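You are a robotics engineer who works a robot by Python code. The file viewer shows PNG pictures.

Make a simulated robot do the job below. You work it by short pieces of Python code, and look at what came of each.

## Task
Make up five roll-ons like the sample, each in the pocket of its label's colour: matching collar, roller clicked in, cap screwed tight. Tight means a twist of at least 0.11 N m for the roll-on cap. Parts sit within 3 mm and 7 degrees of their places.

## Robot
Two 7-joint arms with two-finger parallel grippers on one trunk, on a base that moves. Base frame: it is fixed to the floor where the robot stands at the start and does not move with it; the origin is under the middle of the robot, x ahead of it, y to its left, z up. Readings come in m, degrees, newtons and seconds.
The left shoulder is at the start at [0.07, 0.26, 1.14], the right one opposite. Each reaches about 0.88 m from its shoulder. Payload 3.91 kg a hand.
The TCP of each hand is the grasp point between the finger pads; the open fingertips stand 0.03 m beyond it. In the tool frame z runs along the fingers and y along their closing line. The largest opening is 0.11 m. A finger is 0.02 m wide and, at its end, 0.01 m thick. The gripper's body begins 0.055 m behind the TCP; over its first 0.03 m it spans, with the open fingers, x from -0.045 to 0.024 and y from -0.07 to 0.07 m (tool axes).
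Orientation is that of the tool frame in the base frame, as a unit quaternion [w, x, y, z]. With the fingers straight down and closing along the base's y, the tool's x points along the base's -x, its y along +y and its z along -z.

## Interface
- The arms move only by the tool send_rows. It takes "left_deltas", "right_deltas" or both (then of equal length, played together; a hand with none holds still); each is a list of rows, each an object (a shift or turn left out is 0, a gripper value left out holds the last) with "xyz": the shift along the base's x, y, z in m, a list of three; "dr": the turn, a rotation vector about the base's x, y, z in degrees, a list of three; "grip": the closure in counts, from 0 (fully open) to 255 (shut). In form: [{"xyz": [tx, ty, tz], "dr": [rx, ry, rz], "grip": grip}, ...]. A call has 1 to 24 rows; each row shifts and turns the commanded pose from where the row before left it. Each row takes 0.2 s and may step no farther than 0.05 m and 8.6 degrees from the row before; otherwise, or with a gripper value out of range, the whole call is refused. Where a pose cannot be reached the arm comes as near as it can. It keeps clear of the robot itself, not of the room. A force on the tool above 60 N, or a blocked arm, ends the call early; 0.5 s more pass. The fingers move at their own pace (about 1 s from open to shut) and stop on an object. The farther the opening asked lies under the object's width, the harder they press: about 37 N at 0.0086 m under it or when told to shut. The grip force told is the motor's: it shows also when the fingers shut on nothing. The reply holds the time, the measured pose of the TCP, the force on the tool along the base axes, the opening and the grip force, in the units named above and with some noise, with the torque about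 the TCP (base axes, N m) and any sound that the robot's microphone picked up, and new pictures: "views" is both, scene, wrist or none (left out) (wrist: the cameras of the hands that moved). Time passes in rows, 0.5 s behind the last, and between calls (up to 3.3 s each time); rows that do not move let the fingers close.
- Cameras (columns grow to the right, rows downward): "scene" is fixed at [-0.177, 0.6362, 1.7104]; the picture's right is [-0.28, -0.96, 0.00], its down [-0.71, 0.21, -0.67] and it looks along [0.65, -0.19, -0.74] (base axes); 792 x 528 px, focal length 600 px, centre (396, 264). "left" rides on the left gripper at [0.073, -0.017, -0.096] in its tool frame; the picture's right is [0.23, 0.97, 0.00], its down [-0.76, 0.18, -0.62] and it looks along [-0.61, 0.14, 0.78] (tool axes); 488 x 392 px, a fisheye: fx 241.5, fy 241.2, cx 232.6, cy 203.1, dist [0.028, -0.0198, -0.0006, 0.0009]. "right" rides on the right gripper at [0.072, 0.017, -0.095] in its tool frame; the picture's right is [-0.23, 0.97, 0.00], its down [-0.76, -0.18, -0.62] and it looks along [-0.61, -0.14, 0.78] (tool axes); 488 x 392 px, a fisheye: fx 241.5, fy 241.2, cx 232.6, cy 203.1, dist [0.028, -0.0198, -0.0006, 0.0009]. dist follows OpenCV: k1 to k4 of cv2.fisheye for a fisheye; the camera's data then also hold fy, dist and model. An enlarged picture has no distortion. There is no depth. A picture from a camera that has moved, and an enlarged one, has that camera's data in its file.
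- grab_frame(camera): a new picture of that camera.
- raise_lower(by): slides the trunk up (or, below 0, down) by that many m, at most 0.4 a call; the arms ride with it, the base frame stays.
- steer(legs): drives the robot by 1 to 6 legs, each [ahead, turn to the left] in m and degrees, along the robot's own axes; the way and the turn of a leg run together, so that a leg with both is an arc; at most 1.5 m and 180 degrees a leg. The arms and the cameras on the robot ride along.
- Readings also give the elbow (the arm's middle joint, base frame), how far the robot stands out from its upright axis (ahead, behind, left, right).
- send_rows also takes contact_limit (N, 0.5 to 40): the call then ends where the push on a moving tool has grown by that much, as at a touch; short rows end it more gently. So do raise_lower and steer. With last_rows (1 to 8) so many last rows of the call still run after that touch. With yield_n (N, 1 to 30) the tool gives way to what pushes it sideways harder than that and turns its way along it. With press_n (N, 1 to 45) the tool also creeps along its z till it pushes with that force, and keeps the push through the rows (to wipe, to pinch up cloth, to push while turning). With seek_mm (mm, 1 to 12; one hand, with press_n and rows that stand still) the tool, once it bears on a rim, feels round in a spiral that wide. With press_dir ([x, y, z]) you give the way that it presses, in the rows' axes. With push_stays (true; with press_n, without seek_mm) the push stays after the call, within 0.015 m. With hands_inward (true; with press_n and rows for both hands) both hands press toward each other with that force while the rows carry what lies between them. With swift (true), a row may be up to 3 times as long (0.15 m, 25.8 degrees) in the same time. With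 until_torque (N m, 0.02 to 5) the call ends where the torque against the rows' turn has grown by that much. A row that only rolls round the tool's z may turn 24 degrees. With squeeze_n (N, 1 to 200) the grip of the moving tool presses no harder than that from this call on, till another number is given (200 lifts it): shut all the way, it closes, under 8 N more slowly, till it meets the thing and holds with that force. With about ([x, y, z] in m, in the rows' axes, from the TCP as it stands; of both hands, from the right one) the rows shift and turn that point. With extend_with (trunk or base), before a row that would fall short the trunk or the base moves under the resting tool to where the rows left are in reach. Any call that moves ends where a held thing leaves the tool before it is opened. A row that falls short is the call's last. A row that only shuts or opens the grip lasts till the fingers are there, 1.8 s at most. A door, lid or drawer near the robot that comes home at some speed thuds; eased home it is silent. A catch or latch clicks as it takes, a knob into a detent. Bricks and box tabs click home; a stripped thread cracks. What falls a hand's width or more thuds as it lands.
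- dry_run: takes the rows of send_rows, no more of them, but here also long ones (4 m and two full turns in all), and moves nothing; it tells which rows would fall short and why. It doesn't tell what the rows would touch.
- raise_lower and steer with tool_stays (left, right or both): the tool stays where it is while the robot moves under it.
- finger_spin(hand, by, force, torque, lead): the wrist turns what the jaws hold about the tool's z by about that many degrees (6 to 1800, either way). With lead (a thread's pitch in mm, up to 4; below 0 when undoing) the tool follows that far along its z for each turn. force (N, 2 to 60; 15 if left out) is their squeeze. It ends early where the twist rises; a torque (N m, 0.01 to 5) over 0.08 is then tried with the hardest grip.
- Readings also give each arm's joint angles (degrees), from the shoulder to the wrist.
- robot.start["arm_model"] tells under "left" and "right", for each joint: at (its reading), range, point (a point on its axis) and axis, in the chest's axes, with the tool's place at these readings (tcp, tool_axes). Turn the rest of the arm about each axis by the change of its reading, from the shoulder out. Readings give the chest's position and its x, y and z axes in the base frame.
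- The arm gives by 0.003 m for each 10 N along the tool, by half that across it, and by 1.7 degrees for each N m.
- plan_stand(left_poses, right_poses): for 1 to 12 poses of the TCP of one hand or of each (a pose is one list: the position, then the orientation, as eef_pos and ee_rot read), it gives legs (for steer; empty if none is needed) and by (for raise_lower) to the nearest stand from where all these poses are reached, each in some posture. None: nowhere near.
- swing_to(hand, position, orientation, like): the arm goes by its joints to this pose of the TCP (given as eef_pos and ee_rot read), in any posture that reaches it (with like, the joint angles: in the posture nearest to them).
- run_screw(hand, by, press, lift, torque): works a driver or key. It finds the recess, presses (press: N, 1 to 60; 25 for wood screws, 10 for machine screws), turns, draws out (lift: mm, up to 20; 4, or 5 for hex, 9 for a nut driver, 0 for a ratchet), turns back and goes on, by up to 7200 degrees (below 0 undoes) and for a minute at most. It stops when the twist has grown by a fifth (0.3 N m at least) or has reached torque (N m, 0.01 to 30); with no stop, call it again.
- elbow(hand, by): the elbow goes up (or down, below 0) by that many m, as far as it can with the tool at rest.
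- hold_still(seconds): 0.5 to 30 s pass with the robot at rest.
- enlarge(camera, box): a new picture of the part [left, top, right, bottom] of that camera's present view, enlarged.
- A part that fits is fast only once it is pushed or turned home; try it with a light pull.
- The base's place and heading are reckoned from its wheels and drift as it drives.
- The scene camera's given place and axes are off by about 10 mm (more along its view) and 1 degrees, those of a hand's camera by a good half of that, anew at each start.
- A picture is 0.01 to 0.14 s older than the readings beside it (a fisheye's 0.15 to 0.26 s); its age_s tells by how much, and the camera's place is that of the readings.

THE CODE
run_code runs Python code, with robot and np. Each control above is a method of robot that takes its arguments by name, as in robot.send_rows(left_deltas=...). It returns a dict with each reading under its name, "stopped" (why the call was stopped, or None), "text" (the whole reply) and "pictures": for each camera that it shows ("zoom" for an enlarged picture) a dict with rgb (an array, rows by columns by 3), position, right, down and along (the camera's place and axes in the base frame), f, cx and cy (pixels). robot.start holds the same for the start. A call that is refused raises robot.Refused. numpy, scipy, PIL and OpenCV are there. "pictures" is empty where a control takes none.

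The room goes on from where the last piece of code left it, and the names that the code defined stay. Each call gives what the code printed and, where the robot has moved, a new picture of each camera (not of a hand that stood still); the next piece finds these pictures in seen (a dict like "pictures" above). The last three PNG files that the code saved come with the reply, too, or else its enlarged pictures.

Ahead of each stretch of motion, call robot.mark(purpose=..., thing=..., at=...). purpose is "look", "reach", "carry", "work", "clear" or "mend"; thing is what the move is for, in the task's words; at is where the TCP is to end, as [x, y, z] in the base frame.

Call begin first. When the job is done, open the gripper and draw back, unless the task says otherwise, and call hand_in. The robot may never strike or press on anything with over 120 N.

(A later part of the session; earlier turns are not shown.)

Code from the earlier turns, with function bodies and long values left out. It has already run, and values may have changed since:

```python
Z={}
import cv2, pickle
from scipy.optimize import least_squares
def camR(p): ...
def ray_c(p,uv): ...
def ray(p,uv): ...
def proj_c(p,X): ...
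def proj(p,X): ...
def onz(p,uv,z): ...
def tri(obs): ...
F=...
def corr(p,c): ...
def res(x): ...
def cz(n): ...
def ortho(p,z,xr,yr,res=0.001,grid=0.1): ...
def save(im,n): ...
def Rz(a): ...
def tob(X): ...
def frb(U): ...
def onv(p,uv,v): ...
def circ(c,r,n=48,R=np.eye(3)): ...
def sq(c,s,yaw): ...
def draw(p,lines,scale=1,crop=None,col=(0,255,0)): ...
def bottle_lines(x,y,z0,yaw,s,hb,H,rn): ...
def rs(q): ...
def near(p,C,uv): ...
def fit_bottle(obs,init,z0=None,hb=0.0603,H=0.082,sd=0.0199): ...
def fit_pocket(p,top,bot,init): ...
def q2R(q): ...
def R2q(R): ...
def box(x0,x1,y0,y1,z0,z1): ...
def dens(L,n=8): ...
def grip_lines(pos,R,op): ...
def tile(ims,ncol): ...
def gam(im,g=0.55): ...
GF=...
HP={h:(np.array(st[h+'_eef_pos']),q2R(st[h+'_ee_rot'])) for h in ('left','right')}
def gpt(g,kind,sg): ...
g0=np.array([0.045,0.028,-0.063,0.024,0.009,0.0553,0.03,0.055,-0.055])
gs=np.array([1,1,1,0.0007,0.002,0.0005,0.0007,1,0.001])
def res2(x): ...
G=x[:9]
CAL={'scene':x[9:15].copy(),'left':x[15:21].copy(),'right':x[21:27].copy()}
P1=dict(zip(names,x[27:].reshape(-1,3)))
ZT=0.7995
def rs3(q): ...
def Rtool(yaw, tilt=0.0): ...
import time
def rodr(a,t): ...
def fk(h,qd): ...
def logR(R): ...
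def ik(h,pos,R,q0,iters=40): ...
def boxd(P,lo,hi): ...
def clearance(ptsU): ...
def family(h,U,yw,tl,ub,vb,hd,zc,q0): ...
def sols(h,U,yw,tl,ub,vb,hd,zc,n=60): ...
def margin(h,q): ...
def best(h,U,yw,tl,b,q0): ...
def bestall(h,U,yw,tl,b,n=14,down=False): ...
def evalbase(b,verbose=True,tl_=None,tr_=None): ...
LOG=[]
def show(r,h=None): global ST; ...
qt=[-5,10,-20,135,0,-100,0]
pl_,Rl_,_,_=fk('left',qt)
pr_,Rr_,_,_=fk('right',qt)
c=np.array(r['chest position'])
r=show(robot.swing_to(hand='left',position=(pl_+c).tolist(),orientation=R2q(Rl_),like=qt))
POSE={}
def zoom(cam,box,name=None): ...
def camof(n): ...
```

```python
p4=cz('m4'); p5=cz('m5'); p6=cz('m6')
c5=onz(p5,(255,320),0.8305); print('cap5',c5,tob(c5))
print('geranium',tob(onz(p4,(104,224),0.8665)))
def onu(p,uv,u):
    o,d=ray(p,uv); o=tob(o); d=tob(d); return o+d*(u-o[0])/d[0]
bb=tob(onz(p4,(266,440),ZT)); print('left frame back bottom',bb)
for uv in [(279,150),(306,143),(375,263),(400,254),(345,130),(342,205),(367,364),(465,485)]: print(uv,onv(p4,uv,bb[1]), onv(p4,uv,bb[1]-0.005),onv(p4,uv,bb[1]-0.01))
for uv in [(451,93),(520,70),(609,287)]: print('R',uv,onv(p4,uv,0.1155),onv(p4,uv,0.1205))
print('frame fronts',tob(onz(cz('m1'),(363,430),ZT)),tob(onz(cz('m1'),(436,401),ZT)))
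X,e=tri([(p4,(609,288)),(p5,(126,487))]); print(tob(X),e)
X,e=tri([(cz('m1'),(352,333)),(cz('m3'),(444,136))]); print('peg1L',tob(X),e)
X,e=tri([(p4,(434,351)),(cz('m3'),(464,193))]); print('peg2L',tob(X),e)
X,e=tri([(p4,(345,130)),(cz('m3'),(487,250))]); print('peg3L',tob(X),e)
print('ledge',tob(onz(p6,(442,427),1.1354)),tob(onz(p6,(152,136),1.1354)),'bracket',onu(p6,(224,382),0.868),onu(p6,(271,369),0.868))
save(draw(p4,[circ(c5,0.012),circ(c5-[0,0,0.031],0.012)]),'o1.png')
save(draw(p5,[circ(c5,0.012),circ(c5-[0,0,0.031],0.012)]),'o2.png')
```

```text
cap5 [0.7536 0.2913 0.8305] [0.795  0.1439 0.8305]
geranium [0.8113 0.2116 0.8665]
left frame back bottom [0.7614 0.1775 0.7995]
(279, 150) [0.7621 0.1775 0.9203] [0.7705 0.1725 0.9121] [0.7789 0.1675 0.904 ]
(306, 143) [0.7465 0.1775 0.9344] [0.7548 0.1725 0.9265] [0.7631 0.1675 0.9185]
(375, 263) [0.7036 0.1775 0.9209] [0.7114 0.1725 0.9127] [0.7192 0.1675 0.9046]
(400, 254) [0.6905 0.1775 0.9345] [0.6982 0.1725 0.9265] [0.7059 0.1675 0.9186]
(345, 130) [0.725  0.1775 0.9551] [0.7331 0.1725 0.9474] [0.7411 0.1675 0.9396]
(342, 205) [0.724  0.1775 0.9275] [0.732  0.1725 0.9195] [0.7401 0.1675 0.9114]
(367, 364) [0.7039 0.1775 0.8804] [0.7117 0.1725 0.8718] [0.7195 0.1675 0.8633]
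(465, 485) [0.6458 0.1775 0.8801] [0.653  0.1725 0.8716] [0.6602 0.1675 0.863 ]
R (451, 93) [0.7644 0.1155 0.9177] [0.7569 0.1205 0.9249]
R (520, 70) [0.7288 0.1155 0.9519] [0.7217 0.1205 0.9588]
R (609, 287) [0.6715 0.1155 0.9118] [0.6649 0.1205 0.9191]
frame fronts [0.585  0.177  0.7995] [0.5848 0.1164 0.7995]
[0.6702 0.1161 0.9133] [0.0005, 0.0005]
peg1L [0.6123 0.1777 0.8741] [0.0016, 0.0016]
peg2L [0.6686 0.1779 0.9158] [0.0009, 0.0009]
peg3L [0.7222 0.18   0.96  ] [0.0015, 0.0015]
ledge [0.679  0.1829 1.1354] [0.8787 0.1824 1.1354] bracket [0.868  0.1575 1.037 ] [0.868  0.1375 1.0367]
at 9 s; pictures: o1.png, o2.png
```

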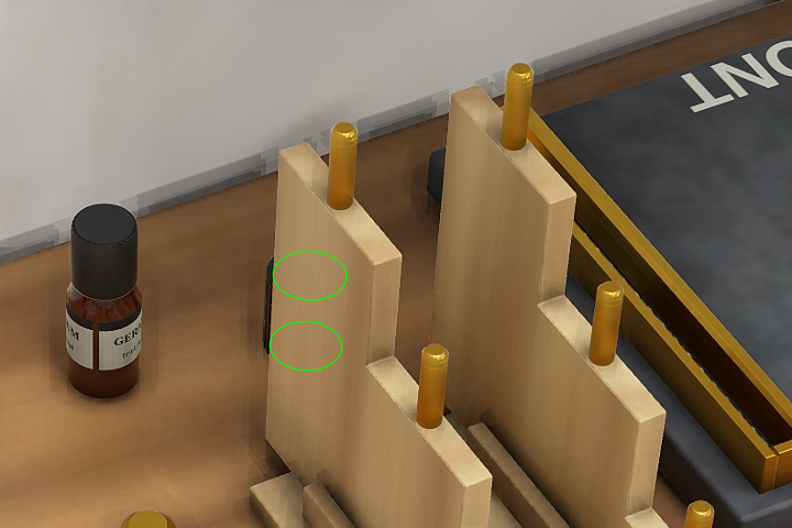

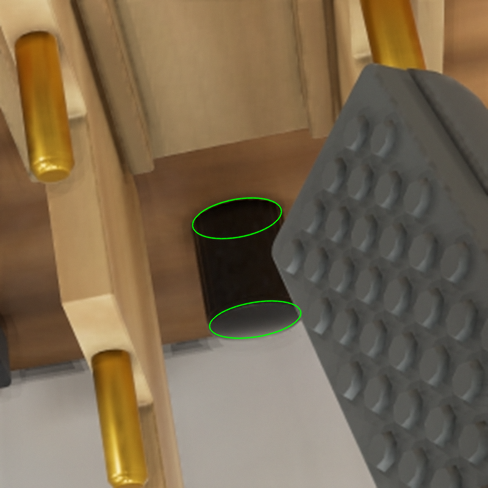

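```python
tb_L=[('WAKE',(.543,.800,.86),50,30),('pWAKE',(.523,.613,.89),0,30),('FEET',(.598,.743,.86),14.6,25),('pFEET',(.523,.541,.89),0,25),('SLEEP',(.734,.772,.86),27,25),('pSLEEP',(.523,.397,.89),0,25),('WARM',(.80,.298,.86),-15,30),('pWARM',(.523,.685,.89),0,30)]
tb_R=[('CALM',(.775,-.25,.86),-58.5,30),('CALM2',(.77,-.27,.86),31.5,30),('pCALM',(.523,.469,.90),0,30),('pCALM2',(.523,.469,.90),90,30)]
tv_L=[('colY',(.636,.656,.84),0,0),('colP',(.626,.418,.84),0,0),('rol5',(.673,.409,.85),0,0),('pSLEEP',(.523,.397,.93),0,0),('pFEET',(.523,.541,.94),0,0),('pWARM',(.523,.685,.94),0,0),('capL',(.67,.762,.85),30,0),('capM',(.618,.277,.85),0,0)]
tv_R=[('capR2',(.703,-.285,.85),-30,0),('cap5d',(.797,.146,.85),13,0),('cap5b',(.797,.13,.835),95,52),('pCALM',(.523,.469,.94),40,0),('pSLEEP',(.523,.397,.94),40,0),('pFEET',(.523,.541,.94),40,0),('pFEETt',(.51,.53,.93),50,52),('capR1',(.555,-.028,.85),0,0)]
for b in [(0.135,0.26,12),(0.135,0.29,12),(0.135,0.29,6),(0.135,0.26,6),(0.135,0.29,18),(0.135,0.32,15)]:
    print(b)
    for zc in (1.28,1.33): print('  bottles',zc,evalbase(b+(zc,),False,tb_L,tb_R))
    for zc in (1.3,1.38,1.42): print('  vert',zc,evalbase(b+(zc,),False,tv_L,tv_R))
```

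```text
(0.135, 0.26, 12)
  bottles 1.28 [21, 61, 14, 61, 60, 52, 60, 53, 22, 40, 17, 52]
  bottles 1.33 [49, 73, 52, 74, 60, 68, 43, 53, 44, 54, 53, 70]
  vert 1.3 [46, 65, 75, -1, 32, -36, 33, 37, 35, 35, -13, 13, 10, -1, 73, 39]
  vert 1.38 [65, 65, 75, 10, 52, -26, 33, 29, 34, 9, -1, 13, 30, -1, 83, 44]
  vert 1.42 [65, 65, 73, 47, 50, 26, 33, 27, 24, -15, -1, 13, 44, -1, 84, 57]
(0.135, 0.29, 12)
  bottles 1.28 [18, 63, 14, 61, 54, 48, 36, 53, 25, 44, 8, 43]
  bottles 1.33 [47, 75, 49, 74, 60, 68, 15, 53, 45, 54, 46, 63]
  vert 1.3 [32, 65, 75, -1, 16, -46, 33, 13, 35, 35, -13, 35, 0, -1, 73, 41]
  vert 1.38 [65, 65, 65, 12, 38, -53, 33, 11, 31, 13, -1, 36, 24, -1, 81, 44]
  vert 1.42 [65, 65, 56, 38, 51, 24, 33, 7, 18, -11, -1, 37, 35, -1, 86, 57]
(0.135, 0.29, 6)
  bottles 1.28 [19, 60, 9, 61, 59, 41, 60, 53, 31, 54, 21, 52]
  bottles 1.33 [45, 74, 42, 75, 60, 66, 60, 53, 46, 54, 51, 82]
  vert 1.3 [16, 65, 75, -1, -1, -62, 33, 44, 35, 35, -13, 8, 29, -1, 86, 45]
  vert 1.38 [56, 65, 75, -1, 22, -65, 33, 44, 28, -2, -1, 9, 38, -1, 85, 45]
  vert 1.42 [65, 65, 75, 30, 41, 19, 33, 41, 10, -40, -1, 7, 52, -1, 85, 57]
(0.135, 0.26, 6)
  bottles 1.28 [59, 59, 36, 61, 60, 47, 60, 51, 26, 48, 26, 61]
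  bottles 1.33 [59, 72, 54, 75, 60, 67, 60, 53, 47, 54, 37, 84]
  vert 1.3 [30, 65, 75, -1, 14, -54, 33, 48, 35, 34, -13, -1, 33, -1, 75, 43]
  vert 1.38 [61, 65, 75, -1, 40, -39, 33, 63, 32, -7, -1, -1, 34, -1, 75, 44]
  vert 1.42 [65, 65, 75, 28, 45, 21, 33, 61, 20, -1, -1, -1, 37, -1, 74, 57]
(0.135, 0.29, 18)
  bottles 1.28 [18, 65, 18, 62, 55, 57, -1, 53, 21, 34, -1, 36]
  bottles 1.33 [48, 76, 48, 75, 60, 70, -1, 53, 42, 54, 35, 52]
  vert 1.3 [50, 64, 30, -1, 30, -30, 33, -1, 35, 27, -13, 16, -25, 16, 61, 38]
  vert 1.38 [65, 59, 26, 28, 52, -18, 33, -1, 33, 22, -13, 46, -7, 13, 86, 45]
  vert 1.42 [65, 52, 7, 61, 54, 31, -1, -1, 21, 2, -1, 55, 28, 12, 86, 58]
(0.135, 0.32, 15)
  bottles 1.28 [-3, 66, 16, 60, 46, 50, -1, 53, 27, 54, -1, 34]
  bottles 1.33 [48, 79, 46, 74, 60, 68, -1, 53, 44, 53, 35, 53]
  vert 1.3 [28, 65, 32, -1, 8, -46, 33, -1, 35, 35, -13, 19, -22, 22, 76, 43]
  vert 1.38 [63, 60, 29, 10, 27, -53, 33, -1, 26, 20, -1, 48, 8, 20, 86, 44]
  vert 1.42 [65, 53, 13, 44, 45, 25, 33, -1, 8, -2, -1, 56, 25, 21, 86, 57]
at 9 s; pictures: none, as the robot has not moved
```

```python
c=np.array(ST['chest position'])
robot.mark(purpose='reach',thing='bottles',at=(pr_+c).tolist())
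r=show(robot.swing_to(hand='right',position=(pr_+c).tolist(),orientation=R2q(Rr_),like=qt),'right')
```

```text
t: 14.7
right_eef_pos: [0.3962, -0.1923, 0.9748]
right_ee_rot: [0.239, -0.192, 0.952, -0.021]
right_ft_force: [0.0, 0.2, -0.5]
right_torque: [-0.01, -0.03, 0.01]
right_opening: 0.1099
right_grip_force: 0.0
right_joint angles: [-5.0, 10.3, -20.1, 134.9, 0.8, -99.8, -0.6]
right_elbow: [0.0663, -0.3174, 0.9831]
robot x, y, heading: [-0.0009, 0.0008, 0.1]
chest position: [0.0005, -0.0001, 1.3601]
at 15 s; pictures: scene, right
```

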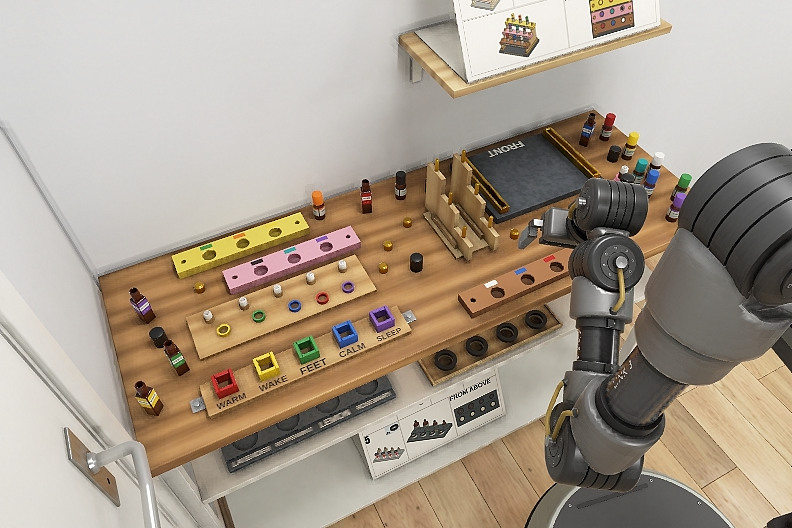

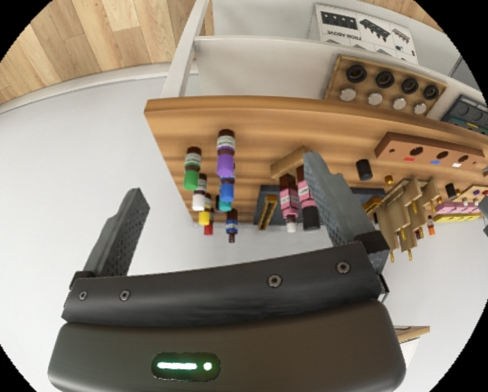

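```python
zoom('right',[255,145,345,240],'n1')
zoom('right',[175,125,265,250],'n2')
zoom('right',[345,125,488,265],'n3')
zoom('left',[385,40,488,180],'n4')
zoom('left',[125,30,370,170],'n5')
zoom('left',[440,55,488,103],'n6')
save(tile([cv2.resize(Z[n]['rgb'],None,fx=1.0,fy=1.0) for n in ('n1','n2','n3','n4')],2),'o1.png')
save(tile([Z[n]['rgb'] for n in ('n5','n6')],2),'o2.png')
```

```text
at 15 s; pictures: o1.png, o2.png
```

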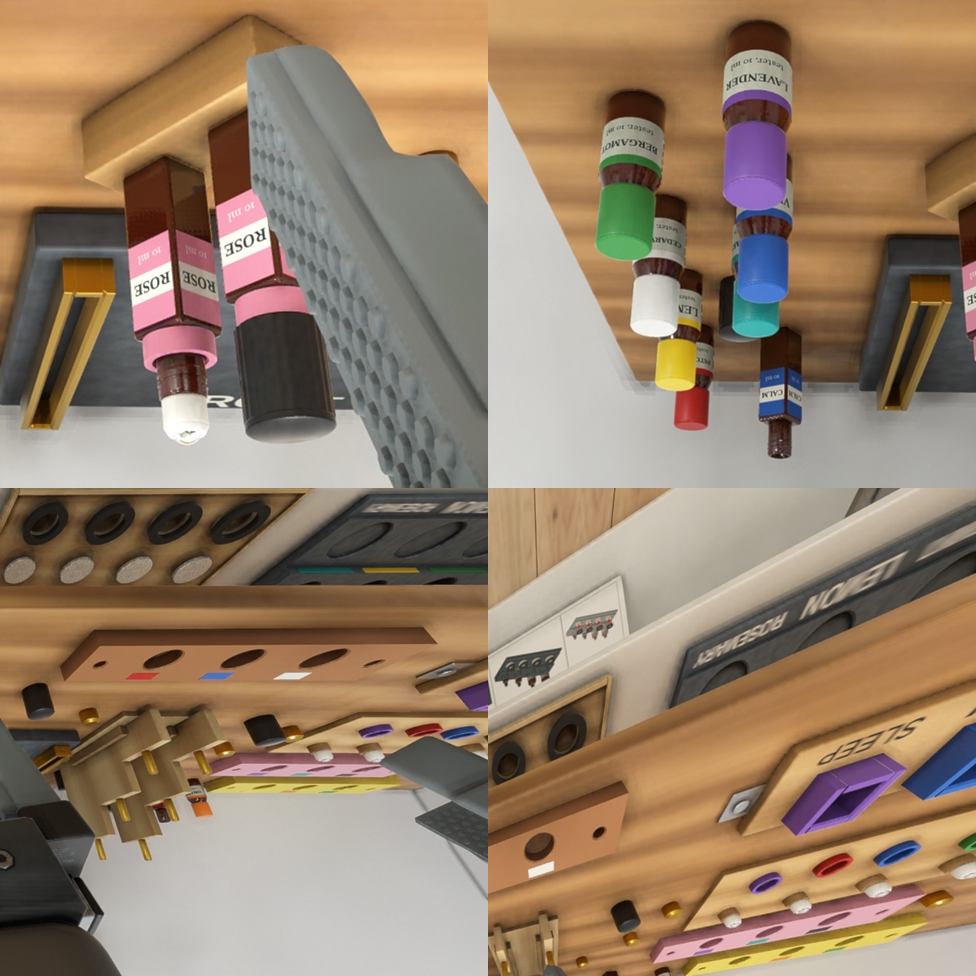

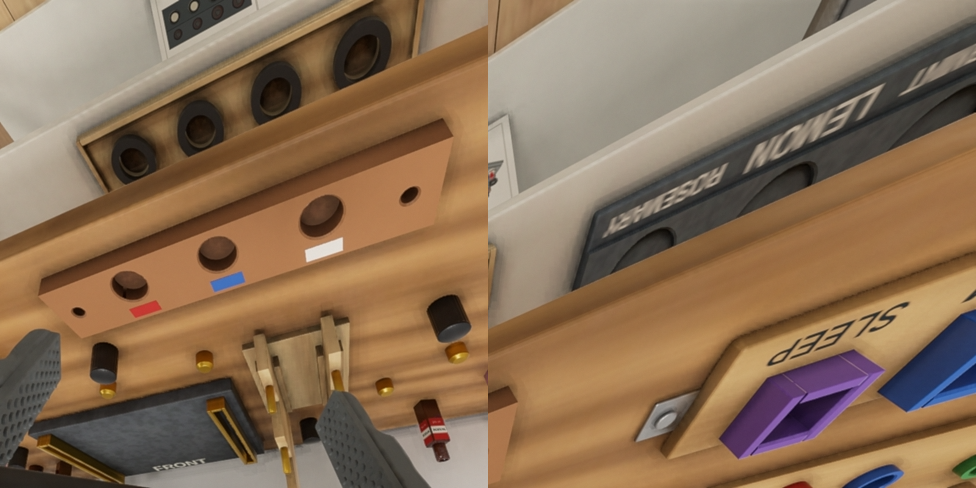

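```python
def addobs(view,d):
    for k,uv in d.items(): F.setdefault(k,[]).append((view,uv[0],uv[1]))
addobs('n1',{'samp_rol':(187,434),'samp_cap':(291,424)})
addobs('n2',{'vet':(276,287),'teal':(268,326),'CALM':(291,454)})
addobs('n3',{'brownR':(99,176),'brownL':(374,175),'brownW':(292,188),'cap_r1':(39,223),'boltR':(447,184),'col_purple':(377,244),'col_red':(424,243),'col_blue':(462,247),'peg2R':(126,330),'peg3R':(102,369),'peg3L':(147,369)})
addobs('n4',{'boltR':(253,318),'brownL':(111,344),'brownW':(53,380),'col_purple':(278,396),'col_red':(346,377),'col_blue':(411,366),'cap_mid':(139,437)})
addobs('n5',{'brownR':(78,312),'brownL':(410,195),'brownW':(324,250),'cap_r1':(102,373),'cap_mid':(455,332),'WARM':(442,458),'nut1':(460,356)})
addobs('m3',{'brownR':(251,89),'samp_cap':(163,208),'samp_rol':(157,233),'cap_r1':(254,146),'vet':(90,237),'teal':(101,260),'CALM':(158,347),'cap_r2':(124,293)})
addobs('m1',{'WARM':(72,203)}); addobs('m2',{'WARM':(381,344),'cap_mid':(399,124)}); addobs('rbr',{'WARM':(281,336)})
addobs('m4',{'peg2R':(609,288),'peg3R':(520,70),'peg3L':(345,130)}); addobs('m5',{'peg2R':(126,484)})
addobs('bc',{'CALM':(286,129),'cap_r2':(490,426)})
from scipy.sparse import lil_matrix
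STAND={}   # view -> stand index (0 if missing)
TS={0:np.zeros(3)}  # odometry frame of a stand -> world: x,y,theta about pivot
PIV=np.array([0.5,0.55,0])
PW=dict(P1); PW['cap_r2']=frb([.703,-.285,.83])
VN={}
GROUPS=[['col_purple','col_red','col_blue','col_yellow','col_green'],['rol1','rol2','rol3','rol4','rol5'],['boltR','boltL'],['cap_mid','cap_left','cap_r1','cap_r2','cap5'],['brownL','brownR','brownW'],['WAKE','FEET','SLEEP','WARM','CALM'],['nut1','nut2'],['vet','teal'],['peg3R','peg3L']]
def vkey(n):
    c=camof(n)
    return None if c=='scene' else (c,STAND.get(n,0))+tuple(np.round(Z[n]['position']/0.004).astype(int))
def toW(p,T):
    q=dict(p); R=Rz(T[2]); q['position']=R@(p['position']-PIV)+PIV+[T[0],T[1],0]
    for k in ('right','down','along'): q[k]=R@p[k]
    return q
def runBA(verbose=True):
    global G
    names=[k for k in F if len({(camof(n),vkey(n)) for n,_,_ in F[k]})>1]
    views=sorted({n for k in names for n,_,_ in F[k]}); 
    # group views by pose
    keys=[]; vk={}
    for n in views:
        if camof(n)=='scene': continue
        for i,(c,s_,pp,al) in enumerate(keys):
            if c==camof(n) and s_==STAND.get(n,0) and np.linalg.norm(pp-Z[n]['position'])<0.0015 and np.linalg.norm(al-Z[n]['along'])<0.01: vk[n]=i; break
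        else: vk[n]=len(keys); keys.append((camof(n),STAND.get(n,0),Z[n]['position'],Z[n]['along']))
    ns=max(TS)
    for k in names:
        if k not in PW: PW[k]=tri([(cw(n),(u,v)) for n,u,v in F[k]])[0]
    x0=np.r_[G,CAL['scene'],CAL['left'],CAL['right'],np.ravel([TS[i] for i in range(1,ns+1)]),np.zeros(6*len(keys)),np.ravel([PW[k] for k in names])]
    o1=27+3*ns; o2=o1+6*len(keys); idx={k:i for i,k in enumerate(names)}
    byv={n:[(idx[k],u,v) for k in names for m,u,v in F[k] if m==n] for n in views}
    byv={n:(np.array([a[0] for a in L]),np.array([a[1:] for a in L],float)) for n,L in byv.items()}
    def cams(x,n):
        c=camof(n); cc=x[{'scene':9,'left':15,'right':21}[c]:][:6]
        if c=='scene': return corr(Z[n],cc)
        p=corr(Z[n],cc+x[o1+6*vk[n]:][:6]); s_=STAND.get(n,0)
        return toW(p,x[27+3*(s_-1):][:3]) if s_ else p
    def rf(x):
        X=x[o2:].reshape(-1,3); r=[]
        for n in views:
            I,UV=byv[n]; r.append(((proj(cams(x,n),X[I])-UV)/1.3).ravel())
        r.append(x[9:15]/np.array([.007,.007,.012,.015,.015,.015])); r.append(x[15:21]/np.array([.005,.005,.007,.009,.009,.009])); r.append(x[21:27]/np.array([.005,.005,.007,.009,.009,.009]))
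        r.append(x[o1:o2]/np.tile([.0004,.0004,.0004,.0012,.0012,.0012],len(keys)))
        for grp in GROUPS:
            zs=np.array([X[idx[g],2] for g in grp if g in idx])
            if len(zs)>1: r.append((zs-zs.mean())/0.0003)
        g=x[:9]; cc={}
        for h,n,kind,sg,u,v in GF:
            c=camof(n)
            if n not in cc: cc[n]=corr(Z[n],x[{'scene':9,'left':15,'right':21}[c]:][:6])
            r.append((proj(cc[n],HP[h][0]+HP[h][1]@gpt(g,kind,sg))-(u,v))/(1.5 if kind in 'ab' and n!='sg' else 3))
        r.append((g-g0)/gs)
        return np.concatenate(r)
    s=least_squares(rf,x0,loss='soft_l1',x_scale=0.01,max_nfev=25); x=s.x
    G=x[:9]; CAL.update(scene=x[9:15].copy(),left=x[15:21].copy(),right=x[21:27].copy())
    for i in range(1,ns+1): TS[i]=x[27+3*(i-1):][:3].copy()
    for k in names: PW[k]=x[o2+3*idx[k]:][:3].copy()
    for n in vk: VN[n]=x[o1+6*vk[n]:][:6].copy()
    sd=np.sqrt(np.diag(np.linalg.inv(s.jac.T@s.jac)))
    print('cost',s.cost,len(s.fun)); print('G',G); print(CAL); print('sd',sd[9:o1]); print('TS',TS)
    if verbose:
        for n in views:
            I,UV=byv[n]; e=proj(cams(x,n),x[o2:].reshape(-1,3)[I])-UV
            bad=[(names[i],ee.round(1).tolist()) for i,ee in zip(I,e) if np.linalg.norm(ee)>3]
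            if bad: print(n,bad)
        print('view noise',np.abs(x[o1:o2].reshape(-1,6)).max(0))
def cw(n):
    p=corr(Z[n],CAL[camof(n)]+VN.get(n,0)); s_=STAND.get(n,0)
    return toW(p,TS[s_]) if s_ and camof(n)!='scene' else p
t0=time.time(); runBA(); print(time.time()-t0)
A=np.arctan2(PW['boltR'][0]-PW['boltL'][0],PW['boltL'][1]-PW['boltR'][1]); print(np.degrees(A))
for k in PW: print(k,tob(PW[k]))
```

```text
cost 136.7556643036554 376
G [ 0.0457  0.0251 -0.0632  0.0236  0.0097  0.0554  0.03    0.0546 -0.0548]
{'scene': array([-0.0017,  0.0021,  0.0127, -0.027 , -0.0034, -0.0014]), 'left': array([-0.0001,  0.0048, -0.001 , -0.0001,  0.016 ,  0.0139]), 'right': array([ 0.0065, -0.0087, -0.0113, -0.002 ,  0.0128,  0.0023])}
sd [0.0022 0.0018 0.0015 0.002  0.0021 0.0013 0.0002 0.0005 0.0008 0.0028 0.0014 0.0012 0.0002 0.0005 0.0008 0.0022 0.0014 0.0013]
TS {0: array([0., 0., 0.])}
b [('col_blue', [0.1, 4.0])]
n5 [('nut1', [58.9, -38.9])]
view noise [0.0004 0.0001 0.0004 0.0007 0.0023 0.0037]
8.075106859207153
10.935981375947792
col_purple [0.6267 0.4184 0.8137]
col_red [0.6244 0.4714 0.8137]
col_blue [0.6304 0.5239 0.8138]
col_yellow [0.637  0.6561 0.8138]
col_green [0.6381 0.5904 0.8137]
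rol5 [0.6742 0.4085 0.8266]
rol4 [0.6742 0.4748 0.8265]
rol3 [0.6742 0.5409 0.8265]
rol1 [0.6743 0.6723 0.8266]
boltR [0.52   0.3442 0.8034]
boltL [0.52   0.7378 0.8035]
cap_mid [0.6196 0.2763 0.8291]
nut1 [0.6429 0.3361 0.8137]
nut2 [0.6911 0.3022 0.8137]
brownL [0.4892 0.2266 0.8161]
brownW [0.5068 0.1768 0.8162]
brownR [ 0.492  -0.0093  0.8162]
samp_cap [ 0.5422 -0.1455  0.9242]
samp_rol [ 0.5726 -0.1678  0.9172]
WAKE [0.543  0.8005 0.8816]
FEET [0.5984 0.7435 0.8816]
SLEEP [0.7346 0.7729 0.8817]
cap_left [0.6715 0.7625 0.8291]
vet [ 0.5741 -0.2656  0.8641]
teal [ 0.6123 -0.2707  0.8643]
pinkR [0.7425 0.3669 0.8155]
cap_r1 [ 0.5556 -0.0297  0.829 ]
cap_r2 [ 0.7045 -0.2868  0.8291]
CALM [ 0.7785 -0.2635  0.8817]
peg2R [0.6698 0.116  0.9134]
peg3R [0.7282 0.116  0.9521]
peg3L [0.7278 0.1758 0.9521]
WARM [0.8093 0.294  0.8816]
at 15 s; pictures: none, as the robot has not moved
```

```python
F['nut1']=[o for o in F['nut1'] if o[0]!='n5']; addobs('n5',{'nut2':(460,356)})
robot.mark(purpose='reach',thing='bottles',at=[0.381,0.619,0.975])
r=show(robot.steer(legs=[[0,85],[0.312,-20],[0,-44]]))
```

```text
t: 22.6
left_eef_pos: [0.3599, 0.6199, 0.9757]
left_ee_rot: [0.231, 0.011, 0.971, 0.065]
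left_ft_force: [0.0, -0.1, 0.7]
left_torque: [-0.01, -0.02, -0.03]
left_opening: 0.1097
left_grip_force: 0.1
left_joint angles: [-5.0, 9.9, -20.0, 134.8, 0.6, -99.8, -0.7]
left_elbow: [0.006, 0.6162, 0.9841]
right_eef_pos: [0.4991, 0.2665, 0.9748]
right_ee_rot: [0.238, -0.368, 0.899, 0.024]
right_ft_force: [-0.2, -0.5, 0.2]
right_torque: [0.01, 0.02, -0.03]
right_opening: 0.1099
right_grip_force: 0.0
right_joint angles: [-5.0, 10.2, -20.2, 134.9, 0.8, -99.8, -0.6]
right_elbow: [0.2385, 0.0275, 0.9831]
trunk travel left (down, up): [-0.871, 0.069]
robot x, y, heading: [0.0623, 0.2966, 21.7]
stands out: [0.441, 0.284, 0.382, 0.383]
chest position: [0.0611, 0.2989, 1.3609]
chest axes: [[0.9299, 0.3679, 0.0], [-0.3679, 0.9299, 0.0], [0.0, 0.0, 1.0]]
at 23 s; pictures: scene, right, left
```

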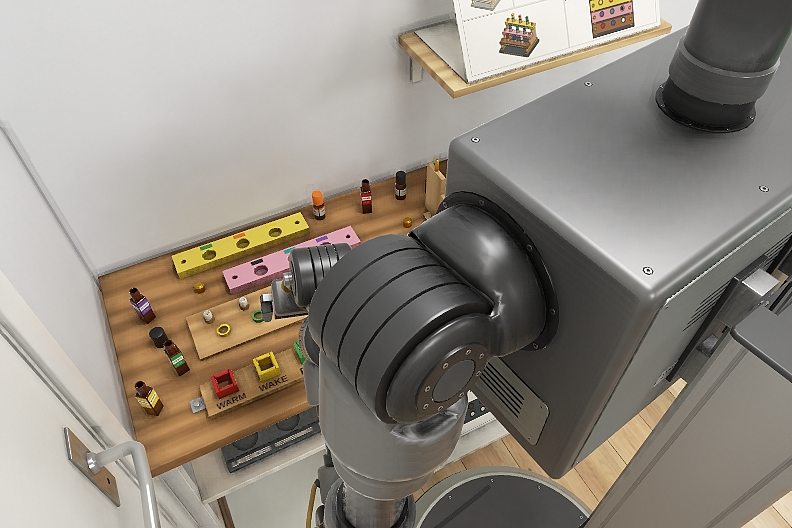

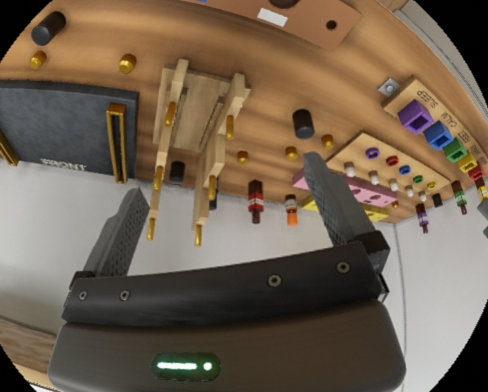

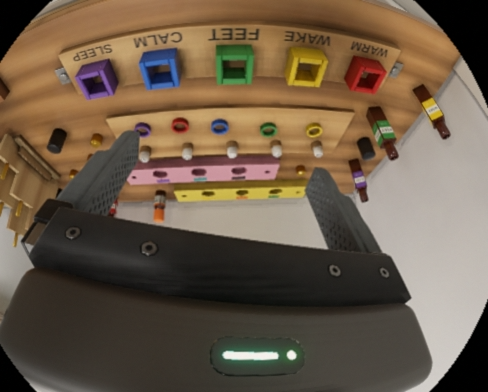

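```python
def zoom(cam,box,name=None):
    r=robot.enlarge(camera=cam,box=[float(b) for b in box])
    p=r['pictures']['zoom']; p['cam']=cam
    if name: Z[name]=p; POSE[name]={k:v for k,v in ST.items() if k not in('pictures','text')}; STAND[name]=CUR
    return p
CUR=1; TS[1]=np.zeros(3)
zoom('left',[45,40,190,170],'s1a'); zoom('left',[165,35,295,165],'s1b'); zoom('left',[275,40,410,165],'s1c'); zoom('left',[340,80,460,205],'s1d')
zoom('right',[135,90,275,250],'s1e'); zoom('right',[270,70,440,225],'s1f'); zoom('right',[10,0,160,130],'s1g'); zoom('right',[235,0,355,70],'s1h')
save(tile([Z[n]['rgb'] for n in ('s1a','s1b','s1c','s1d')],2),'o1.png')
save(tile([Z[n]['rgb'] for n in ('s1e','s1f','s1g','s1h')],2),'o2.png')
```

```text
at 23 s; pictures: o1.png, o2.png
```

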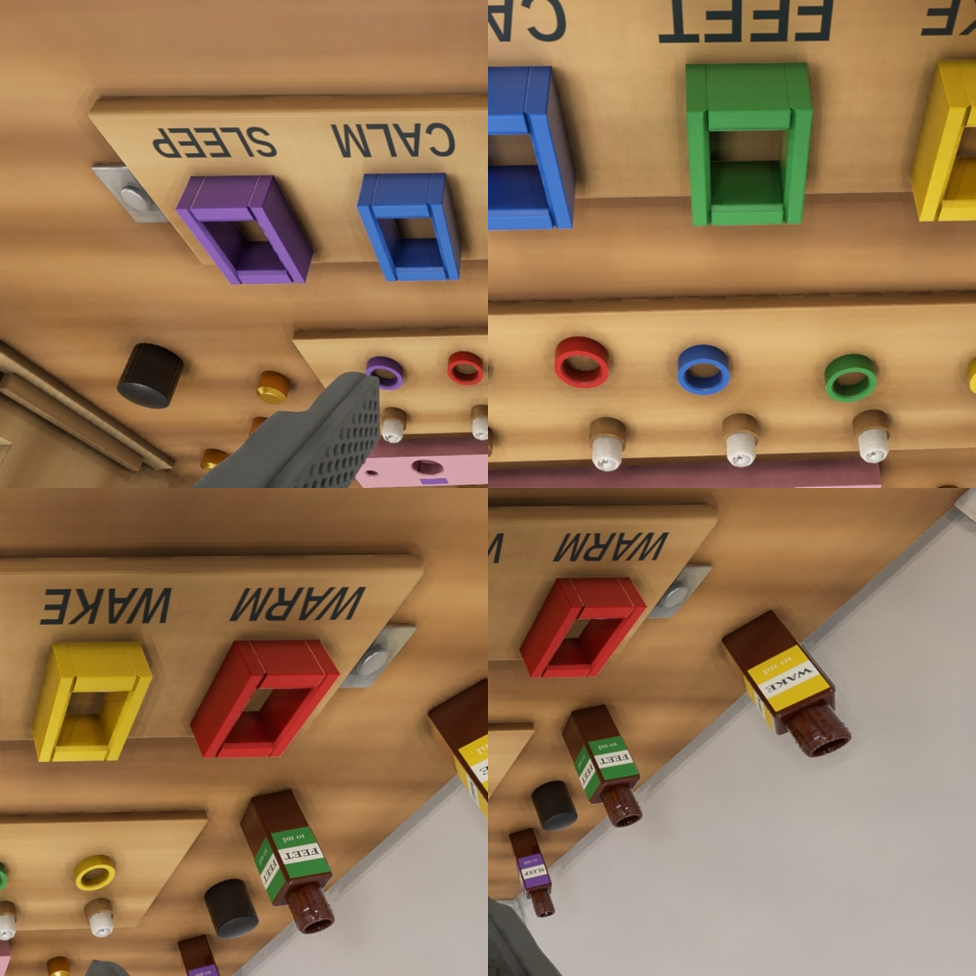

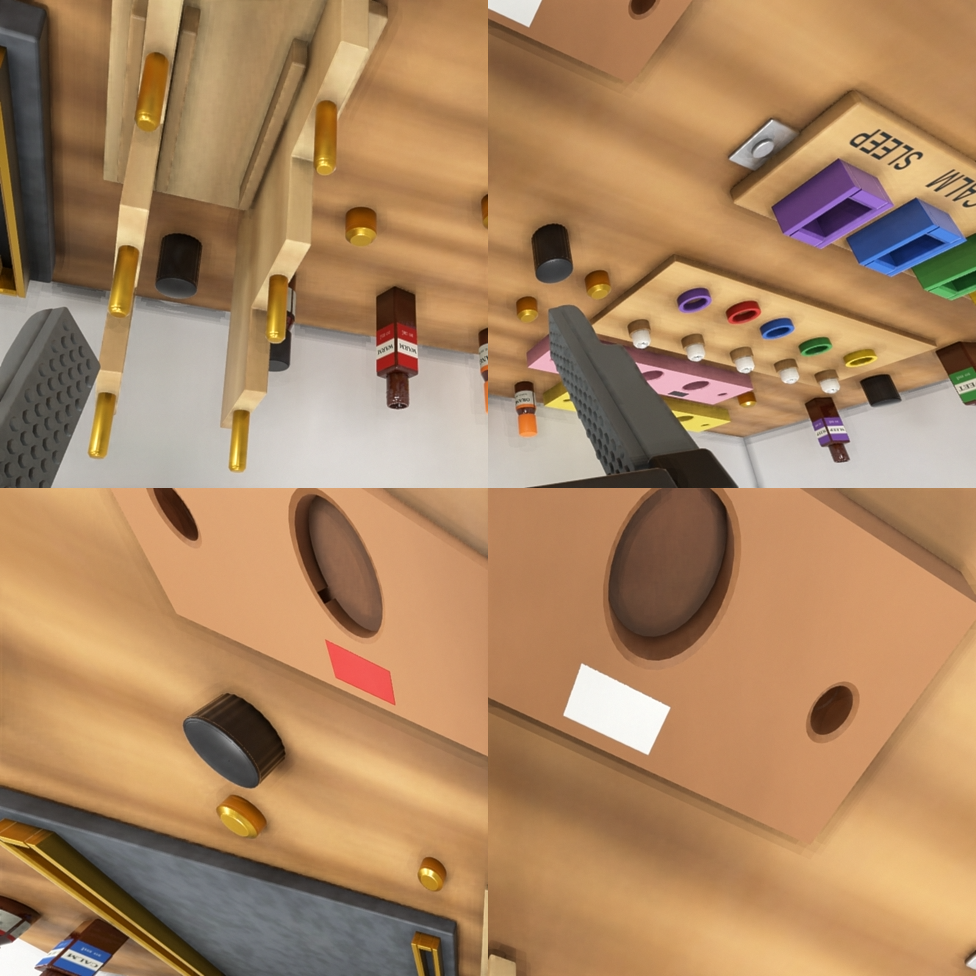

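```python
addobs('s1a',{'boltR':(133,198),'cap_mid':(144,391),'rol5':(394,437),'col_red':(466,372),'nut1':(271,395),'pinkR':(372,473)})
addobs('s1b',{'col_red':(93,367),'col_blue':(215,375),'col_green':(363,383),'rol4':(119,464),'rol3':(253,461),'rol2':(386,456)})
addobs('s1c',{'boltL':(375,173),'col_yellow':(96,389),'rol1':(102,443),'cap_left':(238,436),'FEET':(317,436)})
addobs('s1d',{'WAKE':(340,255),'FEET':(139,330),'SLEEP':(57,424),'cap_left':(71,331)})
addobs('s1e',{'cap5':(176,287),'peg2R':(119,311),'peg3R':(97,453),'peg3L':(237,466),'WARM':(398,404)})
addobs('s1f',{'boltR':(275,148),'cap_mid':(66,271),'nut1':(111,291),'nut2':(39,315),'col_purple':(207,303),'col_red':(256,315),'col_blue':(291,331),'col_green':(329,349),'col_yellow':(374,361),'rol5':(154,343),'rol4':(208,357),'rol3':(256,369),'rol2':(303,380),'rol1':(343,389),'SLEEP':(354,459)})
addobs('s1g',{'cap_r1':(221,263)}); addobs('s1h',{'brownL':(345,223),'brownW':(129,221)})
addobs('a',{'rol2':(316,87)}); addobs('m5',{'cap5':(255,320)})
PW['cap5']=frb([.797,.146,.829]); PW['rol2']=frb([.674,.607,.8266])
runBA()
A=np.arctan2(PW['boltR'][0]-PW['boltL'][0],PW['boltL'][1]-PW['boltR'][1]); print(np.degrees(A))
for k in PW: print(k,tob(PW[k]))
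```

```text
cost 90.26990920600181 482
G [ 0.0457  0.0251 -0.0633  0.0236  0.0097  0.0555  0.03    0.0546 -0.0549]
{'scene': array([-0.0002,  0.0008,  0.0135, -0.0287, -0.0043, -0.0021]), 'left': array([-0.0002,  0.0051, -0.0011,  0.0019,  0.0175,  0.0138]), 'right': array([ 0.0064, -0.0085, -0.0115, -0.0004,  0.0136,  0.0016])}
sd [0.0021 0.0016 0.0014 0.0017 0.002  0.0012 0.0002 0.0005 0.0008 0.0021 0.0015 0.0011 0.0002 0.0005 0.0008 0.0017 0.0013 0.0012 0.001  0.0009 0.0018]
TS {0: array([0., 0., 0.]), 1: array([ 0.0254, -0.0118, -0.0229])}
a [('rol3', [0.0, -3.7])]
b [('col_purple', [1.2, 2.8]), ('col_red', [0.9, 3.5]), ('col_blue', [0.6, 4.2])]
s1a [('cap_mid', [0.6, 4.0])]
view noise [0.0003 0.0002 0.0008 0.0011 0.0035 0.005 ]
10.971651310124459
col_purple [0.625  0.4179 0.8147]
col_red [0.6224 0.4709 0.8147]
col_blue [0.6287 0.5231 0.8149]
col_yellow [0.6353 0.6554 0.8149]
col_green [0.6365 0.5896 0.8148]
rol5 [0.6725 0.4082 0.8278]
rol4 [0.6728 0.4742 0.8278]
rol3 [0.6734 0.5398 0.8278]
rol1 [0.6728 0.6713 0.8277]
boltR [0.5187 0.3437 0.8046]
boltL [0.5187 0.7368 0.8048]
cap_mid [0.6181 0.2761 0.8297]
nut1 [0.6409 0.3363 0.814 ]
nut2 [0.6896 0.3021 0.814 ]
brownL [0.4884 0.2265 0.817 ]
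brownW [0.5059 0.1769 0.817 ]
brownR [ 0.4911 -0.0089  0.817 ]
samp_cap [ 0.5415 -0.1453  0.9242]
samp_rol [ 0.5718 -0.1675  0.9172]
WAKE [0.5422 0.7996 0.8815]
FEET [0.5978 0.7426 0.8815]
SLEEP [0.7339 0.7719 0.8814]
cap_left [0.6697 0.7615 0.8296]
vet [ 0.5733 -0.2652  0.864 ]
teal [ 0.6115 -0.2702  0.8642]
pinkR [0.7408 0.3667 0.8164]
cap_r1 [ 0.5541 -0.0294  0.8295]
cap_r2 [ 0.7029 -0.2854  0.8296]
CALM [ 0.7773 -0.2628  0.8815]
peg2R [0.6684 0.1164 0.9136]
peg3R [0.7265 0.1164 0.9527]
peg3L [0.7261 0.176  0.9526]
WARM [0.8078 0.2941 0.8815]
cap5 [0.7979 0.1441 0.8296]
rol2 [0.6729 0.6055 0.8278]
at 23 s; pictures: none, as the robot has not moved
```

```python
def w2o(X,s_=None):
    T=TS[CUR if s_ is None else s_]; return (np.asarray(X,float)-PIV-[T[0],T[1],0])@Rz(T[2])+PIV
def o2w(X,s_=None):
    T=TS[CUR if s_ is None else s_]; return (np.asarray(X,float)-PIV)@Rz(T[2]).T+PIV+[T[0],T[1],0]
def b2o(U): return w2o(np.asarray(U,float)@Rz(A).T)
def o2b(X): return tob(o2w(X))
def RB(): return Rz(A-TS[CUR][2])   # bench axes in the odometry frame
def cb(n):
    p=dict(cw(n)); p['position']=tob(p['position'])
    for k in ('right','down','along'): p[k]=tob(p[k])
    return p
zoom('left',[205,38,265,98],'s1p'); zoom('left',[280,40,335,95],'s1q')
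PK={'WARM':0.685,'WAKE':0.613,'FEET':0.541,'CALM':0.469,'SLEEP':0.397}
def pocket_lines(u,v,zt=0.828,zb=0.806,so=0.0345,si=0.0215):
    a=sq([u,v,zt],so,0); b=sq([u,v,zb],so,0)
    return [a,b,sq([u,v,zt-0.002],si,0),sq([u,v,zb],si,0)]+[np.array([a[i],b[i]]) for i in range(4)]
L=sum([pocket_lines(0.523,v) for v in PK.values()],[])
save(tile([cv2.resize(Z['s1p']['rgb'],None,fx=1.5,fy=1.5,interpolation=cv2.INTER_CUBIC),draw(cb('s1q'),L,1.5)],2),'o1.png')
save(draw(cb('f'),L,1.5),'o2.png')
```

```text
at 23 s; pictures: o1.png, o2.png
```

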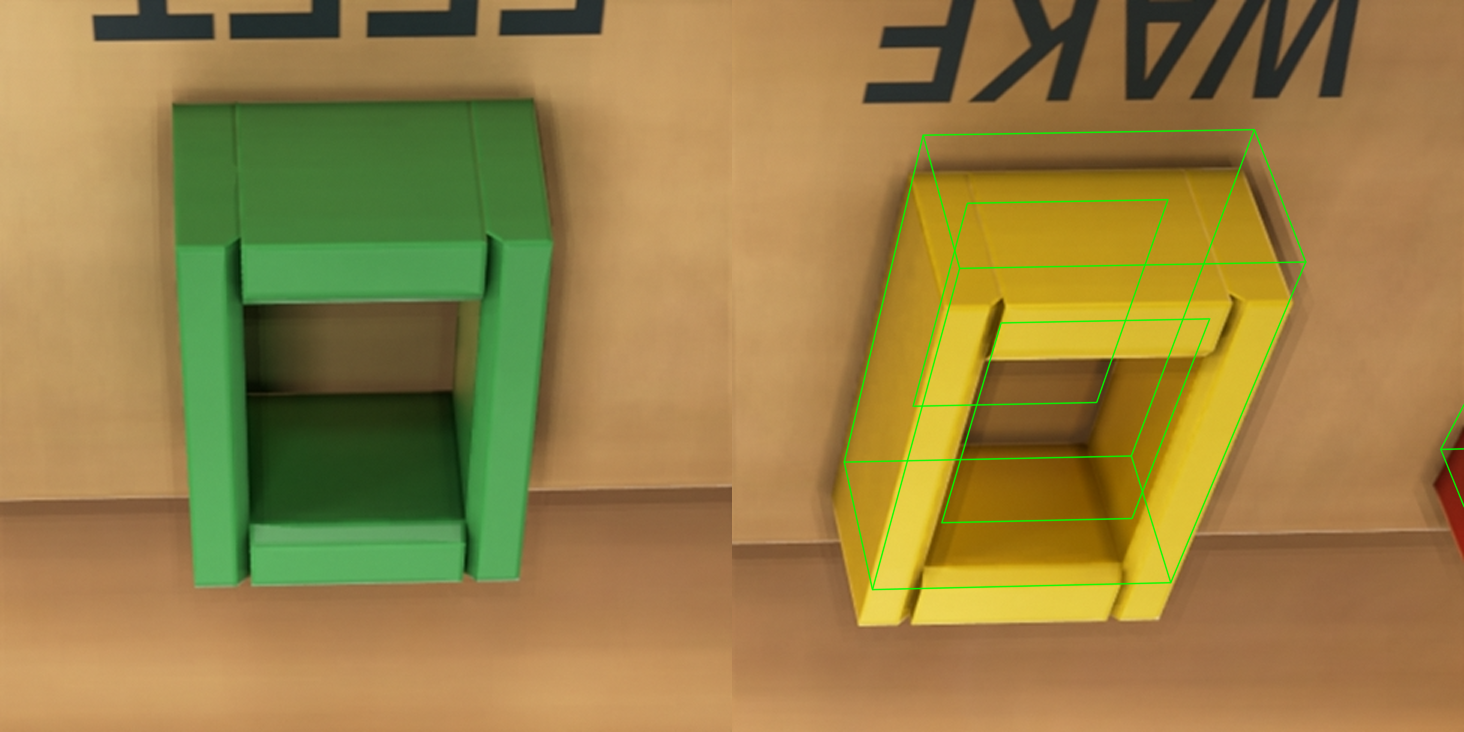

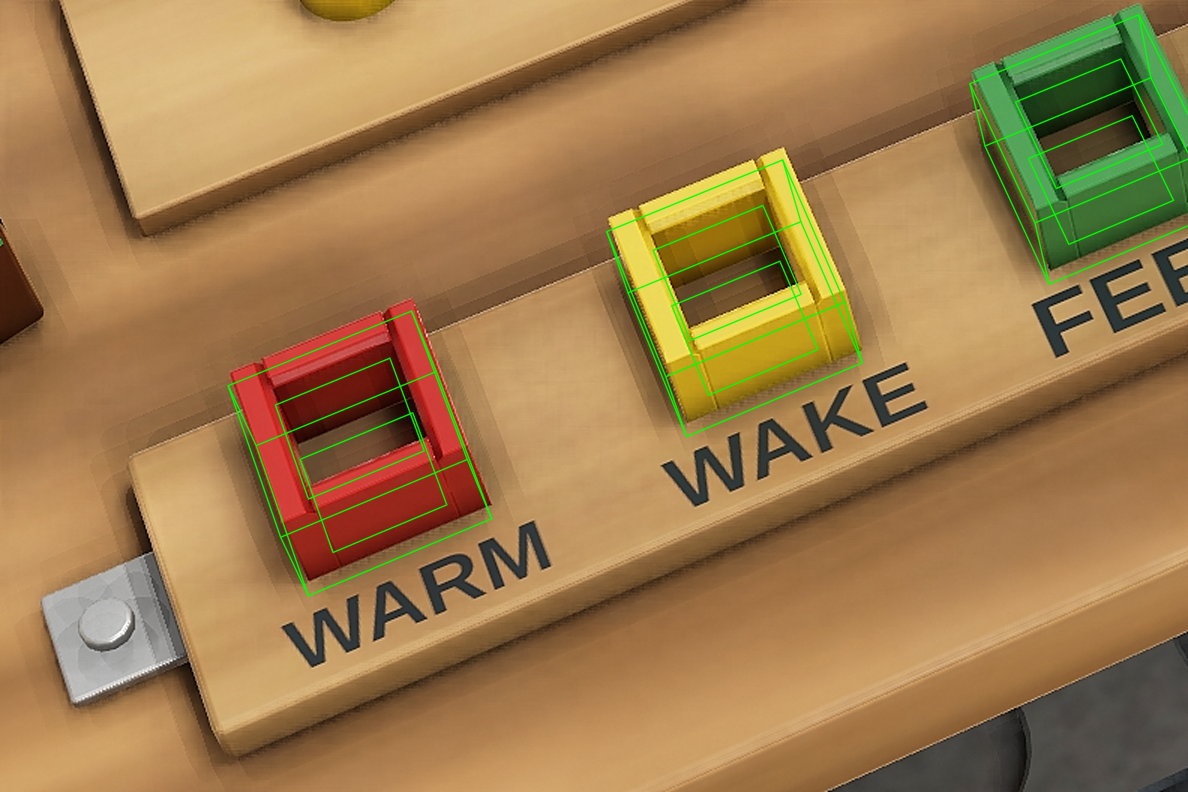

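```python
PO=[('s1p',2,'b',[(173,103),(534,99)],1.5),('s1p',2,'t',[(177,247),(552,240),(195,586),(520,580)],1.5),('s1p',2,'f',[(247,395),(454,391)],1.5),('s1p',2,'c',[(250,523),(463,519)],1.5),
('s1q',3,'b',[(181,175),(511,170)],1.5),('s1q',3,'t',[(214,307),(560,301),(127,626),(427,619)],1.5),('s1q',3,'f',[(358,444)],1.5),
('s1a',0,'b',[(190,176),(276,175)],1),('s1a',0,'t',[(176,209),(263,208),(232,284),(304,283)],1),('s1a',1,'b',[(363,173),(446,172)],1),('s1a',1,'t',[(358,206),(444,205),(388,281),(459,279)],1),
('s1c',4,'b',[(233,153),(319,152)],1),('s1c',4,'t',[(254,186),(340,185),(205,270),(278,268)],1),
('f',4,'t',[(153,247),(275,199),(314,292),(191,346)],1),('f',4,'b',[(206,386),(327,334)],1),('f',3,'t',[(405,145),(523,98),(566,191),(446,240)],1),('f',3,'b',[(458,281),(574,233)],1),
('g',2,'t',[(17,316),(131,272),(175,362),(60,408)],1),('g',2,'b',[(70,448),(181,402)],1),('g',1,'t',[(249,224),(359,180),(406,268),(296,311)],1),('g',1,'b',[(302,352),(409,307)],1),('g',0,'t',[(473,133),(578,91),(628,175),(523,216)],1),('g',0,'b',[(526,259),(629,215)],1),
('l4',0,'t',[(182,211),(105,209),(108,128)],1),('s1f',0,'b',[(284,207),(348,159)],1),('s1f',0,'t',[(330,249),(404,203)],1)]
def rp(q):
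    u0,v0,pt,yw,zt,zb,so,si,zf,zc=q; r=[]
    for n,i,kd,uvs,sc in PO:
        c=np.array([u0,v0,0])+Rz(yw)@[0,(i-2)*pt,0]
        C=sq(c+[0,0,{'t':zt,'b':zb,'f':zf,'c':zc}[kd]],so if kd in 'tb' else si,yw); p=cb(n)
        for uv in uvs: r+=list(near(p,C,np.array(uv)/sc))
    return np.array(r)
s=least_squares(rp,[0.526,0.541,0.072,0,0.828,0.806,0.0345,0.0215,0.806,0.826],x_scale=0.01,loss='soft_l1'); print(s.x,np.abs(s.fun).max(),s.fun.std()); print(s.fun.round(1))
PQ=s.x
```

```text
[ 0.5242  0.5397  0.0718 -0.0023  0.8315  0.81    0.0345  0.0235  0.8094  0.8295] 10.536697871215893 2.511178316254649
[ 6.5  0.6  6.2 -0.2  6.4 -0.2  7.6  0.2  6.2 -0.9  5.3 -1.5  1.3  0.3  7.4  0.2  3.   0.1 10.5 -0.3 -0.8 -1.2  0.4 -1.1  0.6 -1.   1.  -0.8  1.1
 -2.6  0.2 -2.2  0.4 -1.2  1.5 -1.3 -0.7 -1.3  0.3 -1.7  1.1 -1.9  0.4 -0.9  3.2 -1.3  1.6 -0.3  0.4 -0.3 -0.3 -1.3 -0.8 -1.5 -0.9 -0.9  1.3 -0.3
 -2.7 -0.7 -3.6 -0.7 -6.6  0.6 -3.8  0.3 -6.  -0.6 -2.3 -0.2  0.5 -3.5  1.2 -5.  -0.9  1.  -2.7 -1.4  0.4 -2.9  2.  -2.   0.8 -3.4  0.4 -3.9 -1.4
 -2.  -1.  -1.5  0.5 -3.1  2.  -4.1  0.8 -2.1 -0.3 -3.8  0.7 -2.7  1.  -1.2  0.3 -1.   2.1 -2.1  1.1 -4.  -0.4 -3.8  1.1 -4.4  1.  -1.8  0.4 -1.9
  1.7 -2.1  0.4 -3.2 -0.4 -3.3  1.3 -3.3  0.6 -0.5 -0.6 -1.9  0.6 -1.4 -3.  -0.5 -1.5 -1.1 -1.  -0.4 -3.8 -1.6 -0.3 -3.  -0.2 -2.1 -0.5  0.4]
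at 23 s; pictures: none, as the robot has not moved
```

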